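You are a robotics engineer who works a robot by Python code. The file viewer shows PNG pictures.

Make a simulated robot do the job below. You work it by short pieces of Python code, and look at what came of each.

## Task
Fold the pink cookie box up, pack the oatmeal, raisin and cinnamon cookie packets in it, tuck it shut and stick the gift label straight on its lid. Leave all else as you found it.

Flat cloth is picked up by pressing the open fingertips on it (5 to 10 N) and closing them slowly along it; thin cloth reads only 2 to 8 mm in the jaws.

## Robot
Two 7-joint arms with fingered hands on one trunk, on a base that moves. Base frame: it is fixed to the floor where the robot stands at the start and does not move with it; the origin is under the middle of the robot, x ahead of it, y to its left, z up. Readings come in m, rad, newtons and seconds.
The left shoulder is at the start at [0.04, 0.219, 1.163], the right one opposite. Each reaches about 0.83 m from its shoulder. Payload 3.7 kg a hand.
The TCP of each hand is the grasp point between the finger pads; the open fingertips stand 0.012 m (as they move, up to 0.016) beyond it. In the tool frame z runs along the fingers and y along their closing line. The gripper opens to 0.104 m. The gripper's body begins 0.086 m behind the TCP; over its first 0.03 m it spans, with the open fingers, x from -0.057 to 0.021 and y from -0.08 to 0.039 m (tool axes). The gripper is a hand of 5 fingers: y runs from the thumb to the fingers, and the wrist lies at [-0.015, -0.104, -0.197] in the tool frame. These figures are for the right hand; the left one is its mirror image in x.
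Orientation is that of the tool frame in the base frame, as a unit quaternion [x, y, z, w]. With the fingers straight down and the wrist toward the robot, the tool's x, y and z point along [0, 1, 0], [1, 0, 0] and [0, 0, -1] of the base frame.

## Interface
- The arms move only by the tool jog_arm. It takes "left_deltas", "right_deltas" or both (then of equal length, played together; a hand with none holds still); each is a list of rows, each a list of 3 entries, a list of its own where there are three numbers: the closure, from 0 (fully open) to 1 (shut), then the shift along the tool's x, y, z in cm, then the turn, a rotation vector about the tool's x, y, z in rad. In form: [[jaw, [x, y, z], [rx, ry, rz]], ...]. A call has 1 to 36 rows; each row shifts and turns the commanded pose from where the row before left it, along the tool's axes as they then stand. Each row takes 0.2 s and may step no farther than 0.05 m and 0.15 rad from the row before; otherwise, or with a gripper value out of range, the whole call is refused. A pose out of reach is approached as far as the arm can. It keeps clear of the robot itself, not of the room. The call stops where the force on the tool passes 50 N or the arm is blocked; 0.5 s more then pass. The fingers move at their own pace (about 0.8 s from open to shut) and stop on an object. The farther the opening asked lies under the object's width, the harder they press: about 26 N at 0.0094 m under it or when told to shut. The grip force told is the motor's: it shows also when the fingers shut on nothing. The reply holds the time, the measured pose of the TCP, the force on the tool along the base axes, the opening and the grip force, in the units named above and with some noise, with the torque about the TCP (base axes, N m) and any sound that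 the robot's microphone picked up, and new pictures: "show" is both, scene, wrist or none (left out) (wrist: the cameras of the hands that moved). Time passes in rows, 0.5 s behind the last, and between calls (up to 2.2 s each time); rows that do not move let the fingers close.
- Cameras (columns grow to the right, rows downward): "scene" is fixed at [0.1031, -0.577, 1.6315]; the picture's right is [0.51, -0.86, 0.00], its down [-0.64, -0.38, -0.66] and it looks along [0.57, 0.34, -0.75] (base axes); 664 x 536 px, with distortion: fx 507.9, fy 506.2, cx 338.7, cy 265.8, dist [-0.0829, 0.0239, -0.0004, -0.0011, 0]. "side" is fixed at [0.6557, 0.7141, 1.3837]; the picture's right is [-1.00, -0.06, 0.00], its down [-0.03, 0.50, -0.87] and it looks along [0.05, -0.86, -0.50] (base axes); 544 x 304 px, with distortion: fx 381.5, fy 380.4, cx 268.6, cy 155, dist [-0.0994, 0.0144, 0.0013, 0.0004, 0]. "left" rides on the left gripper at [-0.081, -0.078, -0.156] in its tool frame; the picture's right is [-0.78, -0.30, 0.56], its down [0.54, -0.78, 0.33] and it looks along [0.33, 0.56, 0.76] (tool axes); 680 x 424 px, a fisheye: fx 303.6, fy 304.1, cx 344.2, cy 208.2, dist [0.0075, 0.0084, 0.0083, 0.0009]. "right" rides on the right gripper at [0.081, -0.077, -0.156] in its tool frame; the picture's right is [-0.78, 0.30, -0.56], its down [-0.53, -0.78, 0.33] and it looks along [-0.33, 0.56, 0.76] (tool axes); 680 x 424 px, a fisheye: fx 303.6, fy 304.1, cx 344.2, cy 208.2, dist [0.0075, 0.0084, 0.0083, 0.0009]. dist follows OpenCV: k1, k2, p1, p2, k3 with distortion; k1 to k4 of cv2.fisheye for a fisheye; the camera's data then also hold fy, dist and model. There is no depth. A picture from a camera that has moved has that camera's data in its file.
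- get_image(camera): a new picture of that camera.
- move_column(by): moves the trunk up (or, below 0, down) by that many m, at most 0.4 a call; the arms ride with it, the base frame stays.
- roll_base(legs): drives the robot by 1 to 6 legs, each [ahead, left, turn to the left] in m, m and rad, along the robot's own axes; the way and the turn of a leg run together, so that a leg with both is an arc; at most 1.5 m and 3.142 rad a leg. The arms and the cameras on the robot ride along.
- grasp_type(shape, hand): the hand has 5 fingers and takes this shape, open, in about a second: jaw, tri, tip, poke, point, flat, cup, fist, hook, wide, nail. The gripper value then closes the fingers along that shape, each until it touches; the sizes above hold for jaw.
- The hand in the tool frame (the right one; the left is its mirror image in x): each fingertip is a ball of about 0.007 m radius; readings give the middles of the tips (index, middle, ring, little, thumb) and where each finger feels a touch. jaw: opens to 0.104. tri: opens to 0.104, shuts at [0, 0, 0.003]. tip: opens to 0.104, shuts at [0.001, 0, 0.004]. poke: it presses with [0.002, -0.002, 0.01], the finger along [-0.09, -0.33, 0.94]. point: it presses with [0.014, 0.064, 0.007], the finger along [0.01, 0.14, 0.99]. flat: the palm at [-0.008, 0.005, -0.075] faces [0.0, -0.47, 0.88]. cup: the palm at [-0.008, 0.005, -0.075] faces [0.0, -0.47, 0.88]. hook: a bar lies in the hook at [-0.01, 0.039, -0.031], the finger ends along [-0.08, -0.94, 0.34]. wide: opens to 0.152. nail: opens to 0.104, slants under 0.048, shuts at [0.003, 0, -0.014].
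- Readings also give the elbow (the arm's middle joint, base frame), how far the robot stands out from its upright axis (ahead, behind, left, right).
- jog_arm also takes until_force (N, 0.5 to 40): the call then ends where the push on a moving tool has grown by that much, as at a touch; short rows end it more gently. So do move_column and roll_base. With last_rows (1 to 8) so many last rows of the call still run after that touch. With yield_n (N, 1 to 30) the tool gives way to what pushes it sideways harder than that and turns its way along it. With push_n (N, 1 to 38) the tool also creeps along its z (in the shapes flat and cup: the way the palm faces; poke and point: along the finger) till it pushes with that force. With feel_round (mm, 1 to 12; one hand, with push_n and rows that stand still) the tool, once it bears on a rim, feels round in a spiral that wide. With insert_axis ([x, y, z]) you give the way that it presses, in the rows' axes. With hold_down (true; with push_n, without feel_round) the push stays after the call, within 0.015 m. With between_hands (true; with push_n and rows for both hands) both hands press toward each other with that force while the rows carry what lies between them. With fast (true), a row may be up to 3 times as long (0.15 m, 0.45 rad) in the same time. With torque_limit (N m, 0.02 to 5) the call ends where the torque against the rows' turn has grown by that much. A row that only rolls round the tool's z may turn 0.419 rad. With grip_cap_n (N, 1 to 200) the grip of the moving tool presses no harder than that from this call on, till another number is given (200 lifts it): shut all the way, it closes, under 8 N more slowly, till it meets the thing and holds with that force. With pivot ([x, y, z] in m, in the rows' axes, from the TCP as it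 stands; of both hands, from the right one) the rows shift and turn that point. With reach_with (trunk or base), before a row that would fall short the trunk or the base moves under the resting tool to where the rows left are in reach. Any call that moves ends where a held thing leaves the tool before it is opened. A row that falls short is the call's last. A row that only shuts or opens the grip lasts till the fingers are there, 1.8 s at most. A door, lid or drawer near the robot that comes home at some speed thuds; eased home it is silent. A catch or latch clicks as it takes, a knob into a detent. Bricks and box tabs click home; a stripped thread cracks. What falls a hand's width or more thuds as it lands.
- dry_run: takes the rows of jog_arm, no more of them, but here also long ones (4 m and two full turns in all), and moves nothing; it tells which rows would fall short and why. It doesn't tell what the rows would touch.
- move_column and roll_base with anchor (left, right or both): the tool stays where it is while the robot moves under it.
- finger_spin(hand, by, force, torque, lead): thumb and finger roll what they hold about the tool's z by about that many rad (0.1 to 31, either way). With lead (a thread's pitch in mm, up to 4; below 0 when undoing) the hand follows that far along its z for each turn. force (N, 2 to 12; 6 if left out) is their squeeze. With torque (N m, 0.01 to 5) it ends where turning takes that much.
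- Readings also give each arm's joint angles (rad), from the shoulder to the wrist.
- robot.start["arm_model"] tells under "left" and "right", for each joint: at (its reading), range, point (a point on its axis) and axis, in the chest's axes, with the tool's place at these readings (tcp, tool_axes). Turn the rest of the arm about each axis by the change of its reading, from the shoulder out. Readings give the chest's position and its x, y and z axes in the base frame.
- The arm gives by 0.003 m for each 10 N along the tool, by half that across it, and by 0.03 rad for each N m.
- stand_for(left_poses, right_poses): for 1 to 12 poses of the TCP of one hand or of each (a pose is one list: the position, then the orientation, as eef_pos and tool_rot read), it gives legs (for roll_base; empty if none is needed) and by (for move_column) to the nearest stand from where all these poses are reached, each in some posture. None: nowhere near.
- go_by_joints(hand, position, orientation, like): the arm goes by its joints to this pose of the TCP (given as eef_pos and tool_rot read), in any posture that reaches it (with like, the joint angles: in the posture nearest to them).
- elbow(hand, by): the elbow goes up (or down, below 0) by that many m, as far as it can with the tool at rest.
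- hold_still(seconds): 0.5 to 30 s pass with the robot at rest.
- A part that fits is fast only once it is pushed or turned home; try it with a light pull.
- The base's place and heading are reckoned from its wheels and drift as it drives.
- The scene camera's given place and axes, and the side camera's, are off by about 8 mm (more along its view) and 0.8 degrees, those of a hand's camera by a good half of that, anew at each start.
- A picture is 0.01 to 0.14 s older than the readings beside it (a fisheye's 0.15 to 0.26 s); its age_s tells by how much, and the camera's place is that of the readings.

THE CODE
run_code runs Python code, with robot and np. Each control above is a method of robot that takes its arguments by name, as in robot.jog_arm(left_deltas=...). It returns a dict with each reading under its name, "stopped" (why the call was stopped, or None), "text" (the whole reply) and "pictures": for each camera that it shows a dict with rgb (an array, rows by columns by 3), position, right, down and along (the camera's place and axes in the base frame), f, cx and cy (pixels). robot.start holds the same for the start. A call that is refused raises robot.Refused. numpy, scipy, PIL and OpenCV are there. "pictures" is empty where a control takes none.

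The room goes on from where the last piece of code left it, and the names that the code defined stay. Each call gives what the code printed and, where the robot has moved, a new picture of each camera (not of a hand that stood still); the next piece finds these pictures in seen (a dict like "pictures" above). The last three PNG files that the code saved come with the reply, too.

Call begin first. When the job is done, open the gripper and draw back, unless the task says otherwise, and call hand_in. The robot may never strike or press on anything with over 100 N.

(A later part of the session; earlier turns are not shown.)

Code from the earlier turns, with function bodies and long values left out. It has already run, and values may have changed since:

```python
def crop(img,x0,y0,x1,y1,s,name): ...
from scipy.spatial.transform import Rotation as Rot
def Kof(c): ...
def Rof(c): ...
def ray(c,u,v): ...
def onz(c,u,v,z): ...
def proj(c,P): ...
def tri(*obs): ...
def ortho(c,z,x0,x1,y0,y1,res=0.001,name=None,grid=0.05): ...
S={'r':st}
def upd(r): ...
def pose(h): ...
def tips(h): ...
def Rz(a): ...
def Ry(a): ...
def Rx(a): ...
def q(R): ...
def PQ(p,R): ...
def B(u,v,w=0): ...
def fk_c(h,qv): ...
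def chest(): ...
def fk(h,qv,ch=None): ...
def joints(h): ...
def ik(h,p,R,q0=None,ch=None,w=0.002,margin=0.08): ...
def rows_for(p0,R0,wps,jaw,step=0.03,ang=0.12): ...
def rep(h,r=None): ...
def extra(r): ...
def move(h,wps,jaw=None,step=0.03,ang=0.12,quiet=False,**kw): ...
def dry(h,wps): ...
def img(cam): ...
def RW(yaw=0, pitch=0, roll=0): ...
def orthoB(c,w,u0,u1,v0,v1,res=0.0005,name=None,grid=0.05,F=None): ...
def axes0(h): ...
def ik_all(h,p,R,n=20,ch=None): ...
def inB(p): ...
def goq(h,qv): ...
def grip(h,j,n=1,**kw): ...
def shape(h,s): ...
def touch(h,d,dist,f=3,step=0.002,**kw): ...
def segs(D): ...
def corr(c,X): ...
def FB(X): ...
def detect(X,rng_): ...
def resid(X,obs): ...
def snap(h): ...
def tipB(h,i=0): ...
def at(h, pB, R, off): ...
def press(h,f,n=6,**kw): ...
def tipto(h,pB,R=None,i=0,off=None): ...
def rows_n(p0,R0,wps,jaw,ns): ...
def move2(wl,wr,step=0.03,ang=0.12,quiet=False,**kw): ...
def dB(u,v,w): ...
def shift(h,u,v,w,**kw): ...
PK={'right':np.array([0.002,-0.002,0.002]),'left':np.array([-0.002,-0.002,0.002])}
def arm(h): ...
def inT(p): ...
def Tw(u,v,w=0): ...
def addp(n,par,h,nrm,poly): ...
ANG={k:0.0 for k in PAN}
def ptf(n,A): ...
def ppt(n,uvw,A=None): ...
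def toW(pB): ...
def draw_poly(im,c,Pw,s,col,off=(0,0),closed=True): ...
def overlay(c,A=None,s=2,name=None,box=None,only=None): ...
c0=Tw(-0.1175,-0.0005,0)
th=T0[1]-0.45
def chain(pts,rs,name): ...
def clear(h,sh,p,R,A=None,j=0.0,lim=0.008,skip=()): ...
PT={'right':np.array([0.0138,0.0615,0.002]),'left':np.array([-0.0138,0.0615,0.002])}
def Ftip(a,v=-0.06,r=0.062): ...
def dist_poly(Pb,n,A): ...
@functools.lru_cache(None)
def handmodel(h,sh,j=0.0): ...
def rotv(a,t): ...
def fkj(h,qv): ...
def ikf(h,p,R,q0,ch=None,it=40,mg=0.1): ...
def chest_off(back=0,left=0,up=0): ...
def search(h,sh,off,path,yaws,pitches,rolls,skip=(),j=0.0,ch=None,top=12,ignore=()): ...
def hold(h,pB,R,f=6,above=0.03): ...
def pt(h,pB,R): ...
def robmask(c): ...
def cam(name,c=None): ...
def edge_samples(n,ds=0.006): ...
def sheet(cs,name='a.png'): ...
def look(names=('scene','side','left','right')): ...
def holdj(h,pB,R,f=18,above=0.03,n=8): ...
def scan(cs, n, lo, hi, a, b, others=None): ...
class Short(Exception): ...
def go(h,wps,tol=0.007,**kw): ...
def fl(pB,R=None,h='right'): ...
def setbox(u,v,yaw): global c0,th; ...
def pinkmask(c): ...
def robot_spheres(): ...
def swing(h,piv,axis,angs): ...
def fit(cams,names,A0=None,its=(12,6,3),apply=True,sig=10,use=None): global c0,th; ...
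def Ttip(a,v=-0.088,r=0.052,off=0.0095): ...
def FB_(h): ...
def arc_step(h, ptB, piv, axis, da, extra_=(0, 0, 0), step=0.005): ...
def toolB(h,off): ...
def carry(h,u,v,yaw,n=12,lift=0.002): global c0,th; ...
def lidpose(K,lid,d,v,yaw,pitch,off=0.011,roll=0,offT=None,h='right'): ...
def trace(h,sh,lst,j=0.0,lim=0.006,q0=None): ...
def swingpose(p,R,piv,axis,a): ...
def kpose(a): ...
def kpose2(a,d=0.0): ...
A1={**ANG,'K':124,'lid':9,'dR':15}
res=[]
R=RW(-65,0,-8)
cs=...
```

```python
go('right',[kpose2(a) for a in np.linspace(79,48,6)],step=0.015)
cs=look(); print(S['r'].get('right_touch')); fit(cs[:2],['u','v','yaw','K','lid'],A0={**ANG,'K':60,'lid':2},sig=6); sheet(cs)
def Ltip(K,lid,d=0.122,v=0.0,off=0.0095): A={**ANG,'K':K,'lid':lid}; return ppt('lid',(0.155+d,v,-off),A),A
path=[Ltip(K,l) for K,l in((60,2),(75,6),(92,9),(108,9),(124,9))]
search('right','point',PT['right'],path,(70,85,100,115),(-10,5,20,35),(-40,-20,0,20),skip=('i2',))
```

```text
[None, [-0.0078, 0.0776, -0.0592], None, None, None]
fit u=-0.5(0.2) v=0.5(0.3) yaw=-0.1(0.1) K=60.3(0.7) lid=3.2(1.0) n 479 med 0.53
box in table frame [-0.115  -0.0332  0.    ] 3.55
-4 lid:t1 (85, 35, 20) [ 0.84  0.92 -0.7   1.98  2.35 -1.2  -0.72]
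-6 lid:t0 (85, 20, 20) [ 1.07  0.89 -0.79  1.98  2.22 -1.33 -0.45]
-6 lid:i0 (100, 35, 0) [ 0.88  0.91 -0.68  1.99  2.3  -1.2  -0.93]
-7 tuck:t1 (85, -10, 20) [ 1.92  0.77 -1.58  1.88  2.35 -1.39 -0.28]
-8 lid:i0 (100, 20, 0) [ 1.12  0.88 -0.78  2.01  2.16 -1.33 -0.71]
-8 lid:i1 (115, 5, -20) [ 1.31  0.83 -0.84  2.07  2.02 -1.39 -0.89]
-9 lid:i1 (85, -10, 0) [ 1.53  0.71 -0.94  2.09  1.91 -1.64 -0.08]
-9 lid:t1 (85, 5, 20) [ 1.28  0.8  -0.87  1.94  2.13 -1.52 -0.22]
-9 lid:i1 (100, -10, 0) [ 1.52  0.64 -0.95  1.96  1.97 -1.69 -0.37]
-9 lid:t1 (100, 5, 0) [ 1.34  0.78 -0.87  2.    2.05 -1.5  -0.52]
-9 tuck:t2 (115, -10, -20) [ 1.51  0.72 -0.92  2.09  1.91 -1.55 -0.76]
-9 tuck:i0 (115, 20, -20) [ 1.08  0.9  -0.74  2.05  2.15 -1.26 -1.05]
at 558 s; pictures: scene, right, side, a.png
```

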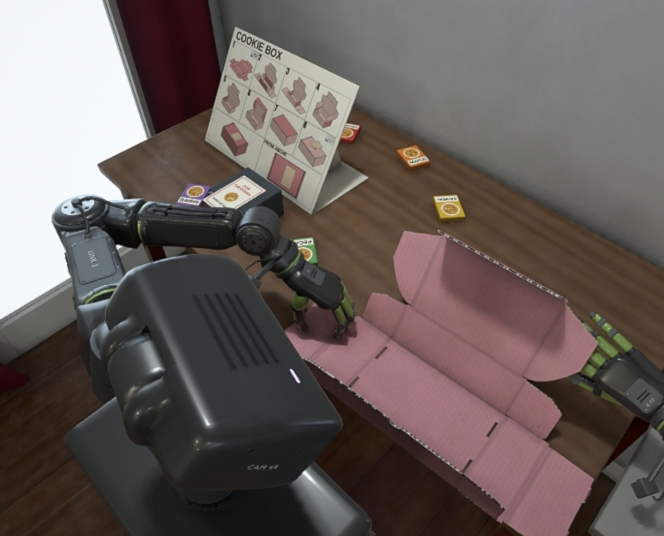

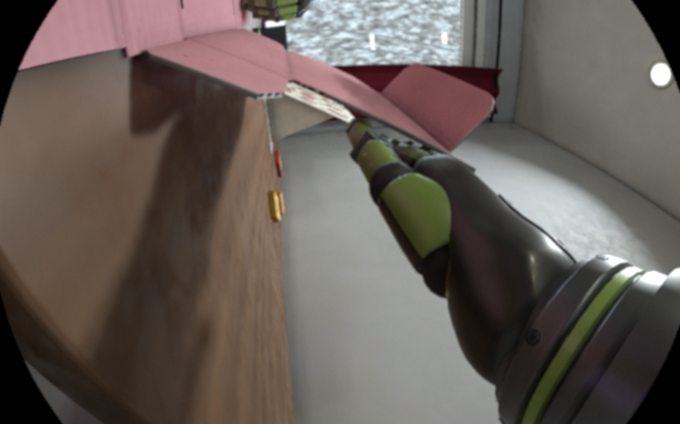

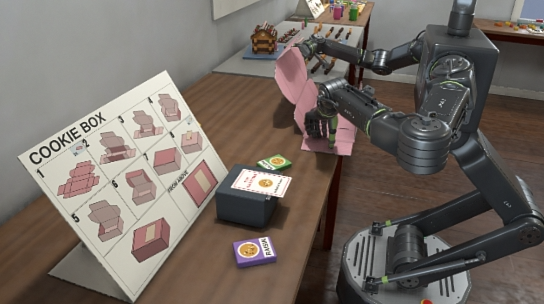

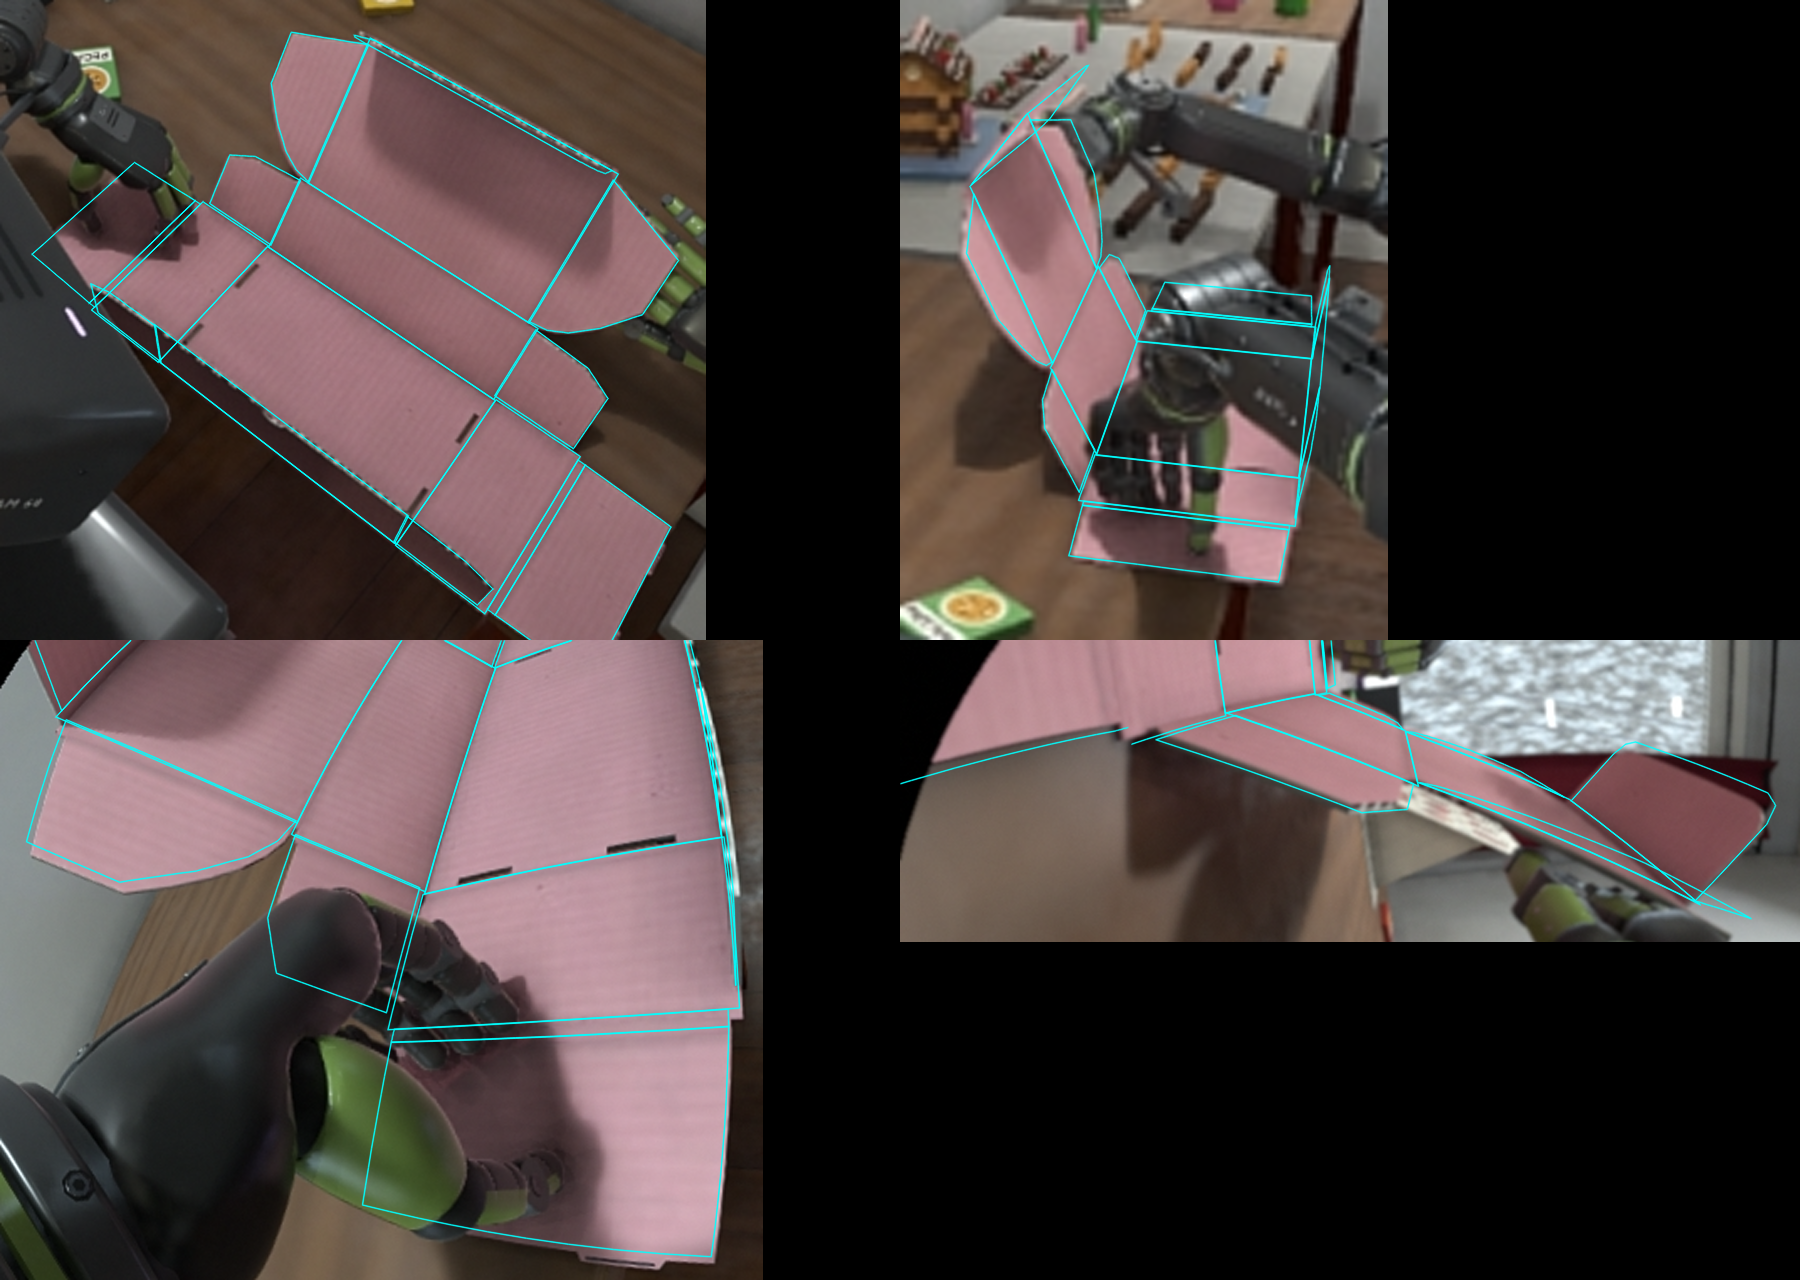

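```python
p,R=pose('right')
go('right',[(p+dB(0.012,-0.07,-0.003),R)],step=0.015)
wp=[fl((0.25,-0.2,0.2),RW(70,30,-20)),fl((0.23,-0.17,0.22),RW(80,25,10))]
r=dry('right',wp)
if 'would fall short' in r['text']: raise Short('x')
go('right',wp);arm('right')
shape('right','point')
def kp3(K,lid=8,v=0.0):
    pB,A=Ltip(K,lid,0.125,v); s=np.clip((K-58)/50,0,1); R=RW(92,28-8*s,30*(1-s)); return pt('right',pB,R),A
trace('right','point',[kp3(K,l) for K,l in((55,0),(62,3),(75,6),(92,9),(108,9),(124,9))],lim=0.01)
```

```text
right hand would fall short: row 10 (row 10: the arm is stretched; short by 0.007 m and 0.122 rad; no clear posture reaches the last pose from here; it does with the base 0.1 m ahead and 0.0 to the left; it does with the tool turned by [-0.157, -0.454, -0.227] rad about the base axes; with reach_with the robot looks for a place from which the rows are in reach)
right fingertips at the last pose, as now bent (base frame): [[0.695, -0.707, 1.065], [0.719, -0.701, 1.065], [0.737, -0.716, 1.063], [0.752, -0.747, 1.06], [0.656, -0.742, 1.078]]
Traceback (most recent call last):
  File "code63", line 6, in <module>
    if 'would fall short' in r['text']: raise Short('x')
                                        ^^^^^^^^^^^^^^^^
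Short: x
at 559 s; pictures: scene, right, side
```

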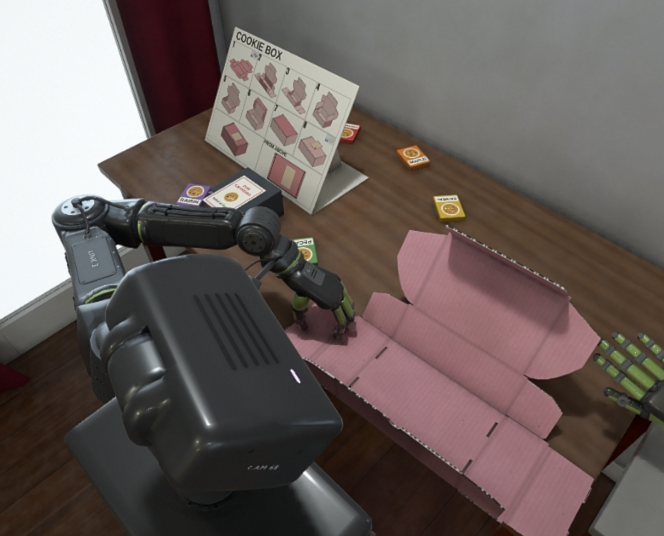

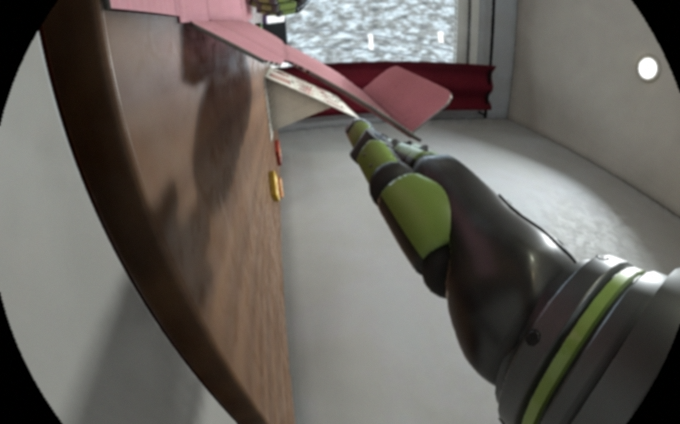

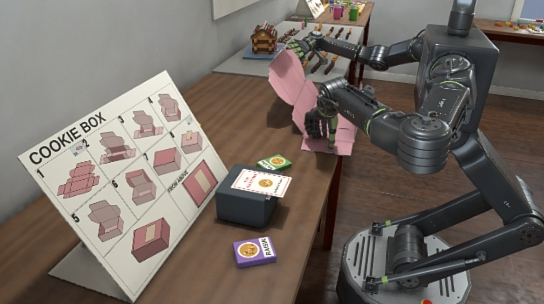

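```python
import inspect
print(ANG)
cs=look(['scene','side','left','right'])
sheet(cs)
print(c0,np.degrees(th))
```

```text
{'floor': 0.0, 'F': 85, 'K': 60.322674207587156, 'lid': 3.190678104524638, 'tuck': 74.24322294946882, 'eFL': 0.0, 'eKL': 0.0, 'oL': 0.0, 'sL': 0.0, 'iL': 0.0, 'dL': 0.0, 'eFR': 0.0, 'eKR': 0.0, 'oR': 0.0, 'sR': 0.0, 'iR': 0.0, 'dR': 12.382088401803507}
[ 0.4955 -0.4977  0.8455] -581.7009954794783
at 560 s; pictures: scene, side, a.png
```

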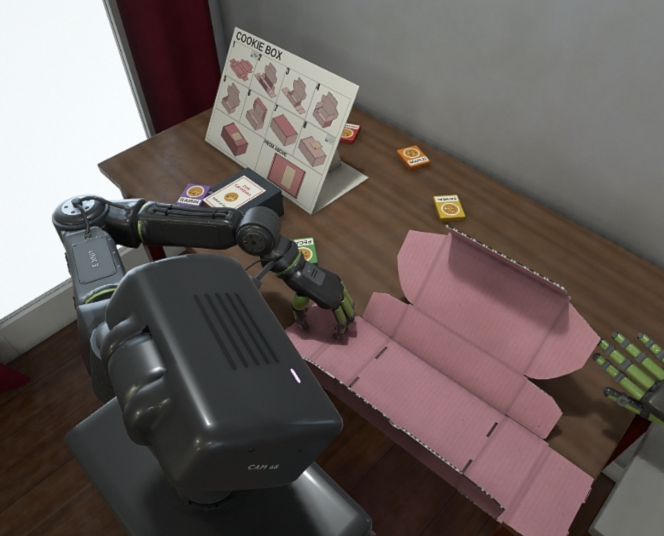

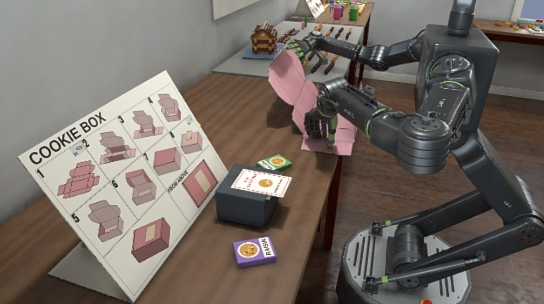

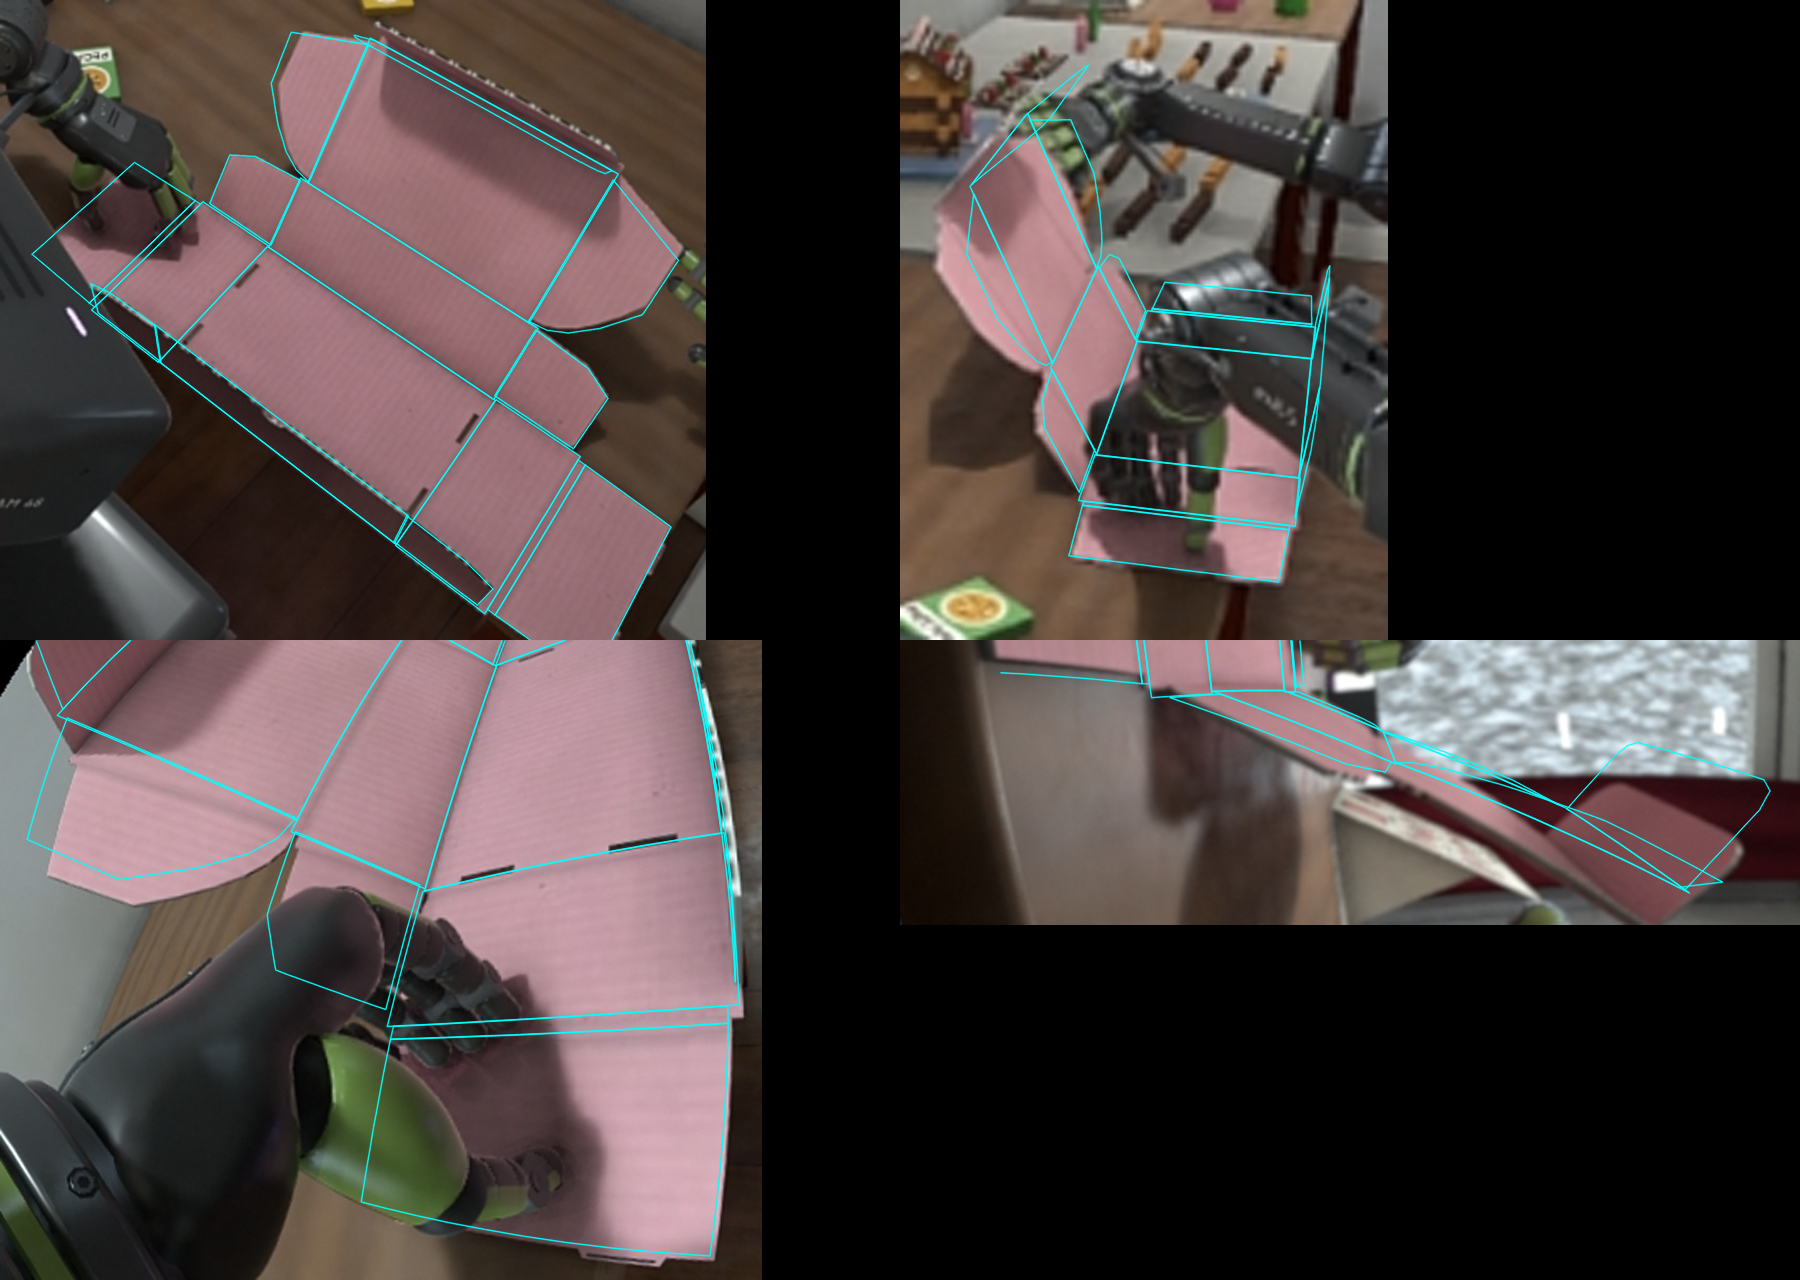

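```python
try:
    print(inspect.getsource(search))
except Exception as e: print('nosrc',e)
print(fit(cs[:2],['K','lid','tuck','dR']))
print(ANG)
print(Ltip(60,3), th)
for h in ('left','right'):
    p,R=pose(h); print(h,inB(p).round(3),joints(h).round(2))
print(S['r'].keys())
print(S['r']['text'])
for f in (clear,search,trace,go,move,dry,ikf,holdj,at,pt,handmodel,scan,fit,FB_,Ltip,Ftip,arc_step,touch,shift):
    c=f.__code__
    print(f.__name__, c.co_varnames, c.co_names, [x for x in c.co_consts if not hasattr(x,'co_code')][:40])
```

```text
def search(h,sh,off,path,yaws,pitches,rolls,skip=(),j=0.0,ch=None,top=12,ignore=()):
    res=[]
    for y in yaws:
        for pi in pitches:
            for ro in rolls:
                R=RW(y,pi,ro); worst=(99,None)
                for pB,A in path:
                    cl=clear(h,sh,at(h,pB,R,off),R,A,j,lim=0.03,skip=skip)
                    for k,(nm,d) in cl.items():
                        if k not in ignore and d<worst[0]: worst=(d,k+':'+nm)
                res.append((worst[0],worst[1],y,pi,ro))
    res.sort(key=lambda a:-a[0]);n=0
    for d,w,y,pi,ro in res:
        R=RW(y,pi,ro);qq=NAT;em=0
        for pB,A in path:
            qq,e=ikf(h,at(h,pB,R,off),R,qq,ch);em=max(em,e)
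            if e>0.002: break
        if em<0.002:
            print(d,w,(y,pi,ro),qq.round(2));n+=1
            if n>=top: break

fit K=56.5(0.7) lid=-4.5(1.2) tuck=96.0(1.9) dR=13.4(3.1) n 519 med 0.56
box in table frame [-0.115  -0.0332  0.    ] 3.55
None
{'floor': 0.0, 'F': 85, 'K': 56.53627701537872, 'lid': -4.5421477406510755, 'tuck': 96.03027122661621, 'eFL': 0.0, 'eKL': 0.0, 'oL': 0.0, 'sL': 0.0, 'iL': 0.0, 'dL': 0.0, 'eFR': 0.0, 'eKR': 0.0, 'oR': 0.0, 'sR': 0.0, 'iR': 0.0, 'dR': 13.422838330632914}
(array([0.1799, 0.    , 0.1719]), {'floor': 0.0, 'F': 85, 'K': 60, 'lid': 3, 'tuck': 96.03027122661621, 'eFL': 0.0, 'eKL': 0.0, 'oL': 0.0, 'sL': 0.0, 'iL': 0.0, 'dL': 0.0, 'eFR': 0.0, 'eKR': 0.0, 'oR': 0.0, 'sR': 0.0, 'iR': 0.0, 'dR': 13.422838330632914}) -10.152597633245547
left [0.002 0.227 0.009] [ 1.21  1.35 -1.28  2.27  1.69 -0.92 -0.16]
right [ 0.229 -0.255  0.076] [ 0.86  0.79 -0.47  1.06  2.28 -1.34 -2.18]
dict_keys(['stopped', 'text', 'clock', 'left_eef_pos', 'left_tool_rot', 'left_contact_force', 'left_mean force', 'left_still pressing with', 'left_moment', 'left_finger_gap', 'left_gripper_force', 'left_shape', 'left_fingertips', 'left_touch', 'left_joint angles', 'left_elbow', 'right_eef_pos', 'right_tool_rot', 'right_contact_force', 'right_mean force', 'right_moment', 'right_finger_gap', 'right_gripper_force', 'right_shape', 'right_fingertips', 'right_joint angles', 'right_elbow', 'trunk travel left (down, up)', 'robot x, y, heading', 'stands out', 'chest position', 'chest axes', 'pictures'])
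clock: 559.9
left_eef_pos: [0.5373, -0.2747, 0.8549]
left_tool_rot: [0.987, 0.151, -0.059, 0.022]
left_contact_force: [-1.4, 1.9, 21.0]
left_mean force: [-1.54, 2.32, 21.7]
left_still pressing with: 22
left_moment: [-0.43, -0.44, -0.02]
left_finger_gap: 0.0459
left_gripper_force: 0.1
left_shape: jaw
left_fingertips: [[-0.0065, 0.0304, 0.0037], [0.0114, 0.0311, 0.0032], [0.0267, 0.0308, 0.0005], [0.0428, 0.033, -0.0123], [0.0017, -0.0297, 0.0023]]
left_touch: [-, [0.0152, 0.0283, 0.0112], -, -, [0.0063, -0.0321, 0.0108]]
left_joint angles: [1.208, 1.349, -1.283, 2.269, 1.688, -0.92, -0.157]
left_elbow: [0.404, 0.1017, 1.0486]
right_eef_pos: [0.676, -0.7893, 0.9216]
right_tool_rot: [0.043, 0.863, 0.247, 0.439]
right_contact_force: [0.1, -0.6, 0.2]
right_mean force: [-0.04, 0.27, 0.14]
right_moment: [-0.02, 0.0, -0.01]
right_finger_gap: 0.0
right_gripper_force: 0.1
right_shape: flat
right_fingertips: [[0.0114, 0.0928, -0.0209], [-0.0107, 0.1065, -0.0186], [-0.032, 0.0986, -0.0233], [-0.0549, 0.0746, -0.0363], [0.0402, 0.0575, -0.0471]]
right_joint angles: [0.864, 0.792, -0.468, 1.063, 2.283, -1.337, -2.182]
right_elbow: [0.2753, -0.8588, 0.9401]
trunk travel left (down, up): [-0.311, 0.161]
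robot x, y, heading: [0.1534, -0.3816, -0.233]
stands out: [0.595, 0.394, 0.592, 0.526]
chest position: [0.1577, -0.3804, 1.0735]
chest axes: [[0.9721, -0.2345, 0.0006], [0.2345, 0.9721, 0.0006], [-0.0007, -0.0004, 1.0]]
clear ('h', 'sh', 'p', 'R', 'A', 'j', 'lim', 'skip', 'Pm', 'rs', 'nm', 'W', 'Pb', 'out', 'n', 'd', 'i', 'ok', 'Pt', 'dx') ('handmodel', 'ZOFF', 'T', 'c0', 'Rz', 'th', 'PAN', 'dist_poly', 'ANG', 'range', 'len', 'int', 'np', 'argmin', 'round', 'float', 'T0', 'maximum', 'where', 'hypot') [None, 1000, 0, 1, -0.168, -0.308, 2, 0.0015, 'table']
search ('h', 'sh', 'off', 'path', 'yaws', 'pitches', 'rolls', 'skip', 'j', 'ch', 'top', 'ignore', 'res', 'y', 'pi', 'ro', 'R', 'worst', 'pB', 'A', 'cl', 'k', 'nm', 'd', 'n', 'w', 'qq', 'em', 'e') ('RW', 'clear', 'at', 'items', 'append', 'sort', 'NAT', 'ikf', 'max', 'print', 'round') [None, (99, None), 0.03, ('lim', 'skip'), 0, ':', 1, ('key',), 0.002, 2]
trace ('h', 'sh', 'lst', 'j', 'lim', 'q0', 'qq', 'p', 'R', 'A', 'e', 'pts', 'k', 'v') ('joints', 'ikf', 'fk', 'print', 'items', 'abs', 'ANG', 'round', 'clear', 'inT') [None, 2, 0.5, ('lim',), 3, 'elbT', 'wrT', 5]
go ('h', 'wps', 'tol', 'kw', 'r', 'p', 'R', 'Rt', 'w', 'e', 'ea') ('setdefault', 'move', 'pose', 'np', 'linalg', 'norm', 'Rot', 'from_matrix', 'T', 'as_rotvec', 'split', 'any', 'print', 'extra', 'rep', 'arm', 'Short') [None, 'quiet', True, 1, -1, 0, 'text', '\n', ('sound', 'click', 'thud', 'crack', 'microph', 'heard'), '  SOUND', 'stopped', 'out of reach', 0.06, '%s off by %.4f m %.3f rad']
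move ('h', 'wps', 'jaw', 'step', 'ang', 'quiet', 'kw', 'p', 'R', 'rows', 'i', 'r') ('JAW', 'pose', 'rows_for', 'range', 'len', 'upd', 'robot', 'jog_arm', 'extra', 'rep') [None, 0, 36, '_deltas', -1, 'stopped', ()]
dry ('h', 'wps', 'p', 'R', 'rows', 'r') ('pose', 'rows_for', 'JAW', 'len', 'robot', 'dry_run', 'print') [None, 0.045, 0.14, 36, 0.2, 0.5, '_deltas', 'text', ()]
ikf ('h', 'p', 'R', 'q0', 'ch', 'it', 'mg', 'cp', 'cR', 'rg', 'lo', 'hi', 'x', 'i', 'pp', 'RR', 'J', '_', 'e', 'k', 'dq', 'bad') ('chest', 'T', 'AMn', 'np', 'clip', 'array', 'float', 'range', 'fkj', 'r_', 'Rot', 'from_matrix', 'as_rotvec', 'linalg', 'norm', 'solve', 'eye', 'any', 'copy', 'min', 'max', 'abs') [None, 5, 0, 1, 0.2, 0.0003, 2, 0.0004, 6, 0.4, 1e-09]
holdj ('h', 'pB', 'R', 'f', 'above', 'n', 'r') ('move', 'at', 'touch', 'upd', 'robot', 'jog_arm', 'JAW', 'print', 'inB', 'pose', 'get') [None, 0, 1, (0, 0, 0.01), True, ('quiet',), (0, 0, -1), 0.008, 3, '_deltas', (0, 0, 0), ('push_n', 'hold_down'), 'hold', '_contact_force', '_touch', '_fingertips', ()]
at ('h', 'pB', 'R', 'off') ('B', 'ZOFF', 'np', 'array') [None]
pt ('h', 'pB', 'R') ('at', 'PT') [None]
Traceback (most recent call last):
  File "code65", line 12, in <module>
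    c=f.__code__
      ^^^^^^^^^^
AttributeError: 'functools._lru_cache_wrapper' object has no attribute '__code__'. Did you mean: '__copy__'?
at 560 s; pictures: none, as the robot has not moved
```

```python
ANG['tuck']=80
for path in ([Ltip(57,-4,0.11,-0.02)],[Ltip(75,4,0.11,-0.02)],[Ltip(100,5,0.11,-0.02)],[Ltip(124,5,0.11,-0.02)]):
    print(path[0][0].round(3))
    search('right','point',PT['right'],path,[70,80,90,100,110],[10,20,30,40],[-20,0,20,40],skip=('i',),top=5)
```

```text
[ 0.193 -0.02   0.148]
1 lid:i2 (70, 40, 40) [ 1.29  0.26 -0.82  0.4   2.34 -1.79 -1.08]
-3 lid:t1 (70, 30, 40) [ 1.34  0.3  -0.87  0.48  2.26 -1.77 -0.93]
-8 lid:i1 (70, 10, 20) [ 1.41  0.48 -0.95  1.01  1.96 -1.56 -0.63]
-8 lid:t0 (70, 10, 40) [ 1.49  0.24 -0.97  0.41  2.08 -1.86 -0.74]
-9 lid:i1 (70, 20, 20) [ 1.31  0.53 -0.89  1.06  2.05 -1.46 -0.72]
[ 0.128 -0.02   0.182]
1 lid:i2 (80, 10, 40) [ 1.45  0.37 -0.96  0.79  2.19 -1.9  -0.58]
1 lid:i2 (80, 20, 40) [ 1.37  0.4  -0.91  0.82  2.27 -1.84 -0.67]
1 lid:i2 (80, 30, 40) [ 1.29  0.41 -0.87  0.83  2.36 -1.8  -0.78]
1 lid:i2 (80, 40, 40) [ 1.22  0.39 -0.82  0.81  2.43 -1.78 -0.89]
1 lid:t1 (90, 10, 20) [ 1.5   0.41 -0.97  0.94  2.08 -1.82 -0.8 ]
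[ 0.044 -0.02   0.186]
1 lid:i2 (80, 10, 40) [ 1.3   0.63 -0.9   1.38  2.29 -1.72 -0.33]
1 lid:i2 (80, 20, 40) [ 1.2   0.65 -0.86  1.4   2.36 -1.64 -0.46]
1 lid:i2 (80, 30, 40) [ 1.1   0.66 -0.81  1.4   2.44 -1.58 -0.6 ]
1 lid:t1 (80, 40, 40) [ 1.01  0.64 -0.77  1.39  2.51 -1.55 -0.74]
1 lid:i2 (90, 10, 20) [ 1.38  0.64 -0.91  1.46  2.17 -1.69 -0.55]
[-0.028 -0.02   0.156]
1 lid:i2 (70, 10, 20) [ 1.15  1.02 -0.79  2.1   2.09 -1.3  -0.13]
1 lid:i2 (70, 10, 40) [ 1.08  0.93 -0.82  1.9   2.29 -1.4  -0.15]
1 lid:t1 (80, 10, 0) [ 1.24  1.03 -0.81  2.2   1.96 -1.27 -0.3 ]
1 lid:i2 (80, 10, 20) [ 1.2   0.92 -0.84  1.96  2.16 -1.42 -0.3 ]
1 lid:i2 (80, 10, 40) [ 1.15  0.81 -0.88  1.75  2.33 -1.56 -0.27]
at 560 s; pictures: none, as the robot has not moved
```

```python
def kp3(K,lid,d=0.11,off=0.0095):
    Ks=[57,75,100,124]
    v=np.interp(K,Ks,[-0.055,-0.045,-0.03,-0.02])
    R=RW(np.interp(K,Ks,[82,86,88,88]),np.interp(K,Ks,[35,30,20,15]),np.interp(K,Ks,[35,35,30,15]))
    pB,A=Ltip(K,lid,d,v,off); return (pt('right',pB,R),R),A
trace('right','point',[kp3(57,-4,off=0.025),kp3(57,-4),kp3(60,3),kp3(75,4),kp3(90,5),kp3(105,5),kp3(124,5),kp3(130,5)],lim=0.012)
p,R=pose('right')
print(clear('right','point',p,R,lim=0.03), clear('right','flat',p,R,lim=0.03))
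(p1,R1),A=kp3(57,-4,off=0.025)
for s in np.linspace(0,1,7):
    RR=R@Rot.from_rotvec(s*Rot.from_matrix(R.T@R1).as_rotvec()).as_matrix(); pp=p+(p1-p)*s
    print(round(s,2),clear('right','point',pp,RR,lim=0.02),ikf('right',pp,RR,joints('right'))[1].round(4))
```

```text
Traceback (most recent call last):
  File "code70", line 6, in <module>
    trace('right','point',[kp3(57,-4,off=0.025),kp3(57,-4),kp3(60,3),kp3(75,4),kp3(90,5),kp3(105,5),kp3(124,5),kp3(130,5)],lim=0.012)
    ~~~~~^^^^^^^^^^^^^^^^^^^^^^^^^^^^^^^^^^^^^^^^^^^^^^^^^^^^^^^^^^^^^^^^^^^^^^^^^^^^^^^^^^^^^^^^^^^^^^^^^^^^^^^^^^^^^^^^^^^^^^^^^^^^
  File "code56", line 8, in trace
    qq,e=ikf(h,p,R,qq); pts=fk(h,qq)[2]
         ~~~^^^^^^^^^^
  File "code26", line 22, in ikf
    cp,cR=ch or chest(); p=cR.T@(p-cp);R=cR.T@R; rg=AMn[h][5];lo=rg[:,0]+mg;hi=rg[:,1]-mg;x=np.clip(np.array(q0,float),lo,hi)
                                 ~^~~
ValueError: setting an array element with a sequence. The requested array has an inhomogeneous shape after 2 dimensions. The detected shape was (2, 3) + inhomogeneous part.
at 560 s; pictures: none, as the robot has not moved
```

```python
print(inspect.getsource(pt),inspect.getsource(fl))
def kp3(K,lid,d=0.11,off=0.0095):
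    Ks=[57,75,100,124]
    v=np.interp(K,Ks,[-0.055,-0.045,-0.03,-0.02])
    R=RW(np.interp(K,Ks,[82,86,88,88]),np.interp(K,Ks,[35,30,20,15]),np.interp(K,Ks,[35,35,30,15]))
    pB,A=Ltip(K,lid,d,v,off); return pt('right',pB,R),A
trace('right','point',[kp3(57,-4,off=0.025),kp3(57,-4),kp3(60,3),kp3(75,4),kp3(90,5),kp3(105,5),kp3(124,5),kp3(130,5)],lim=0.012)
p,R=pose('right')
print(clear('right','point',p,R,lim=0.03), clear('right','flat',p,R,lim=0.03))
(p1,R1),A=kp3(57,-4,off=0.025)
for s in np.linspace(0,1,7):
    RR=R@Rot.from_rotvec(s*Rot.from_matrix(R.T@R1).as_rotvec()).as_matrix(); pp=p+(p1-p)*s
    print(round(s,2),clear('right','point',pp,RR,lim=0.02),round(ikf('right',pp,RR,joints('right'))[1],4))
```

```text
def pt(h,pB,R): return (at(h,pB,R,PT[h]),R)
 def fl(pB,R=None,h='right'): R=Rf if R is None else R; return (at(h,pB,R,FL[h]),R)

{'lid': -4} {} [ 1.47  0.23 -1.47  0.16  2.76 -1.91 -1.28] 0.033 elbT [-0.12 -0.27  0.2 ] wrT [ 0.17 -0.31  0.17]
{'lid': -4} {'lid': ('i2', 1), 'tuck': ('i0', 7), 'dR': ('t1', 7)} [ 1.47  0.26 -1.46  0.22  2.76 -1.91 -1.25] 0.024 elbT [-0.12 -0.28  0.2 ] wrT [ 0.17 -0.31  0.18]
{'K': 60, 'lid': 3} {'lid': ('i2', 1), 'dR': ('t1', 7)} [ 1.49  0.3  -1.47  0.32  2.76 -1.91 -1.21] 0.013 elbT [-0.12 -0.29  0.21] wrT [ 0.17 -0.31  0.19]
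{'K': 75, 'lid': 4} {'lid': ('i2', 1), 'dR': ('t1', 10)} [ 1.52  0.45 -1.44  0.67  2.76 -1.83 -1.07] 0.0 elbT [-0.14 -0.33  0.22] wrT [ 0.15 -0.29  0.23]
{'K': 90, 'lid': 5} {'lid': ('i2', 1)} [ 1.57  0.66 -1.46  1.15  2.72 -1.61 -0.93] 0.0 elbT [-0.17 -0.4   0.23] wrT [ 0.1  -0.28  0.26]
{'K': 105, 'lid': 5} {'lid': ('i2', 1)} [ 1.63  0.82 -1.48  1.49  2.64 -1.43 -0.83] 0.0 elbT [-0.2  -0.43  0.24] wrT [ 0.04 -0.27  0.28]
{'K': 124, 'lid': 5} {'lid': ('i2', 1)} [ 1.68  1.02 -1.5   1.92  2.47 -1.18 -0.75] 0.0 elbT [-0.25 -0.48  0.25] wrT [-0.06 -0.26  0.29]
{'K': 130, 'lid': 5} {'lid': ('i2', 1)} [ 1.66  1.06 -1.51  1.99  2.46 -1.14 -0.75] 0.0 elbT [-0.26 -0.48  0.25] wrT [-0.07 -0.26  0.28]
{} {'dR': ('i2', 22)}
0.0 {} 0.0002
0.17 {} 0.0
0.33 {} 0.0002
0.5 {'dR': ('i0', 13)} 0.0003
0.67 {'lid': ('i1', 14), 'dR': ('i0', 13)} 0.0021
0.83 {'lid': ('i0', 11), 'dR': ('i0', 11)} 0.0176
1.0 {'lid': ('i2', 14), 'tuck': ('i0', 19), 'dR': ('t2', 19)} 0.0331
at 560 s; pictures: none, as the robot has not moved
```

```python
r=upd(robot.roll_base(legs=[[0.025,0,0.2]],anchor='both')); extra(r); rep('left'); rep('right'); print(r['robot x, y, heading'],joints('left'),joints('right'))
trace('right','point',[kp3(57,-4,off=0.025),kp3(57,-4),kp3(60,3),kp3(75,4),kp3(90,5),kp3(105,5),kp3(124,5),kp3(130,5)],lim=0.012)
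cs=look(); fit(cs[:2],['u','v','yaw','K','lid','dR'],apply=False)
```

```text
> left_still pressing with: 22
   > left_touch: [-, [0.0159, 0.0291, 0.0117], -, -, [0.0057, -0.0331, 0.0103]]
left p [ 0.5349 -0.2739  0.8559] F [-1.2, 3.3, 21.2] M [-0.36, -0.42, 0.06] gap 0.0468 gf 0.1 stop None
right p [ 0.6732 -0.7906  0.9236] F [-0.6, -0.5, -0.3] M [0.01, 0.02, -0.02] gap 0.0 gf 0.1 stop None
[0.1804, -0.381, -0.035] [ 1.239  1.08  -1.283  2.208  1.653 -1.011 -0.14 ] [ 0.319  1.175 -0.152  1.372  2.567 -1.189 -2.251]
{'lid': -4} {} [ 1.23  0.6  -0.83  0.62  2.36 -1.89 -1.06] 0.0 elbT [-0.08 -0.32  0.15] wrT [ 0.21 -0.31  0.16]
{'lid': -4} {'lid': ('i2', 1), 'tuck': ('i0', 7), 'dR': ('t1', 7)} [ 1.19  0.66 -0.81  0.77  2.4  -1.84 -0.99] 0.0 elbT [-0.09 -0.34  0.15] wrT [ 0.2  -0.31  0.17]
{'K': 60, 'lid': 3} {'lid': ('i2', 1), 'dR': ('t1', 7)} [ 1.16  0.73 -0.79  0.94  2.43 -1.79 -0.91] 0.0 elbT [-0.1  -0.35  0.14] wrT [ 0.19 -0.3   0.19]
{'K': 75, 'lid': 4} {'lid': ('i2', 1), 'dR': ('t1', 10)} [ 1.13  0.83 -0.78  1.21  2.46 -1.73 -0.76] 0.0 elbT [-0.12 -0.38  0.15] wrT [ 0.15 -0.29  0.23]
{'K': 90, 'lid': 5} {'lid': ('i2', 1)} [ 1.11  0.96 -0.77  1.52  2.45 -1.62 -0.62] 0.0 elbT [-0.14 -0.42  0.16] wrT [ 0.1  -0.28  0.26]
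{'K': 105, 'lid': 5} {'lid': ('i2', 1)} [ 1.09  1.09 -0.75  1.8   2.41 -1.5  -0.54] 0.0 elbT [-0.17 -0.44  0.17] wrT [ 0.04 -0.27  0.28]
{'K': 124, 'lid': 5} {'lid': ('i2', 1)} [ 1.    1.31 -0.7   2.17  2.33 -1.26 -0.52] 0.0 elbT [-0.22 -0.48  0.19] wrT [-0.06 -0.26  0.29]
{'K': 130, 'lid': 5} {'lid': ('i2', 1)} [ 0.95  1.37 -0.7   2.24  2.34 -1.2  -0.55] 0.0 elbT [-0.24 -0.49  0.2 ] wrT [-0.07 -0.26  0.28]
fit u=-0.8(0.2) v=0.2(0.3) yaw=0.1(0.1) K=56.7(0.6) lid=-5.4(0.7) dR=13.1(3.0) n 472 med 0.43
at 563 s; pictures: scene, side
```

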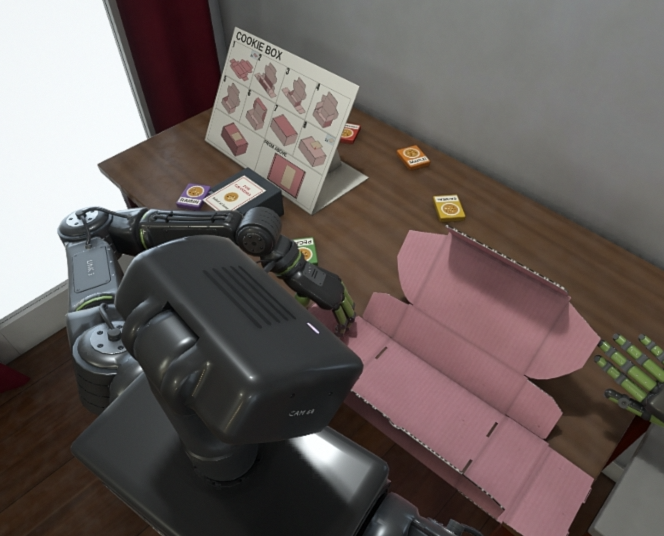

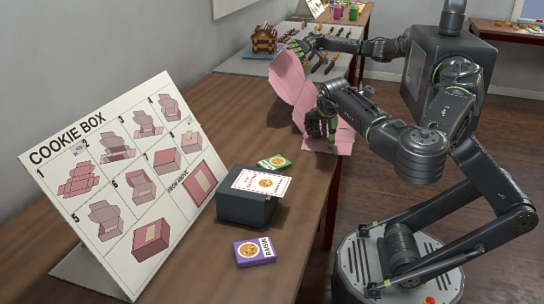

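```python
shape('right','point')
p,R=pose('right')
(p1,R1),A=kp3(57,-5,off=0.03)
Rm=R@Rot.from_rotvec(0.5*Rot.from_matrix(R.T@R1).as_rotvec()).as_matrix(); pm=(p+p1)/2+dB(0.012,-0.01,-0.008)
print(clear('right','point',pm,Rm,lim=0.03))
go('right',[(pm,Rm),(p1,R1)],step=0.02,ang=0.1); arm('right'); print(tipB('right'))
go('right',[kp3(K,l)[0] for K,l in((57,-5),(60,0),(68,2),(76,3),(85,3),(95,3))],step=0.008,ang=0.05)
print(FB_('right'),tipB('right'))
ANG.update(K=95,lid=3)
cs=look(); fit(cs[:2],['u','v','yaw','K','lid','dR','tuck'],apply=True); sheet(cs)
```

```text
{}
right q [ 1.244  0.574 -0.792  0.567  2.314 -1.92  -1.075] elbowB [ 0.022 -0.275  0.152] wristB [ 0.315 -0.29   0.159]
[ 0.2112 -0.0547  0.1304]
[0.5349 0.3599 0.57  ] [ 0.0648 -0.0349  0.191 ]
fit u=-1.0(0.2) v=-0.3(0.3) yaw=-0.1(0.1) K=91.5(0.6) lid=5.7(0.9) dR=10.8(0.9) tuck=77.3(1.9) n 336 med 0.39
box in table frame [-0.1159 -0.0336  0.    ] 3.45
at 574 s; pictures: scene, right, side, a.png
```

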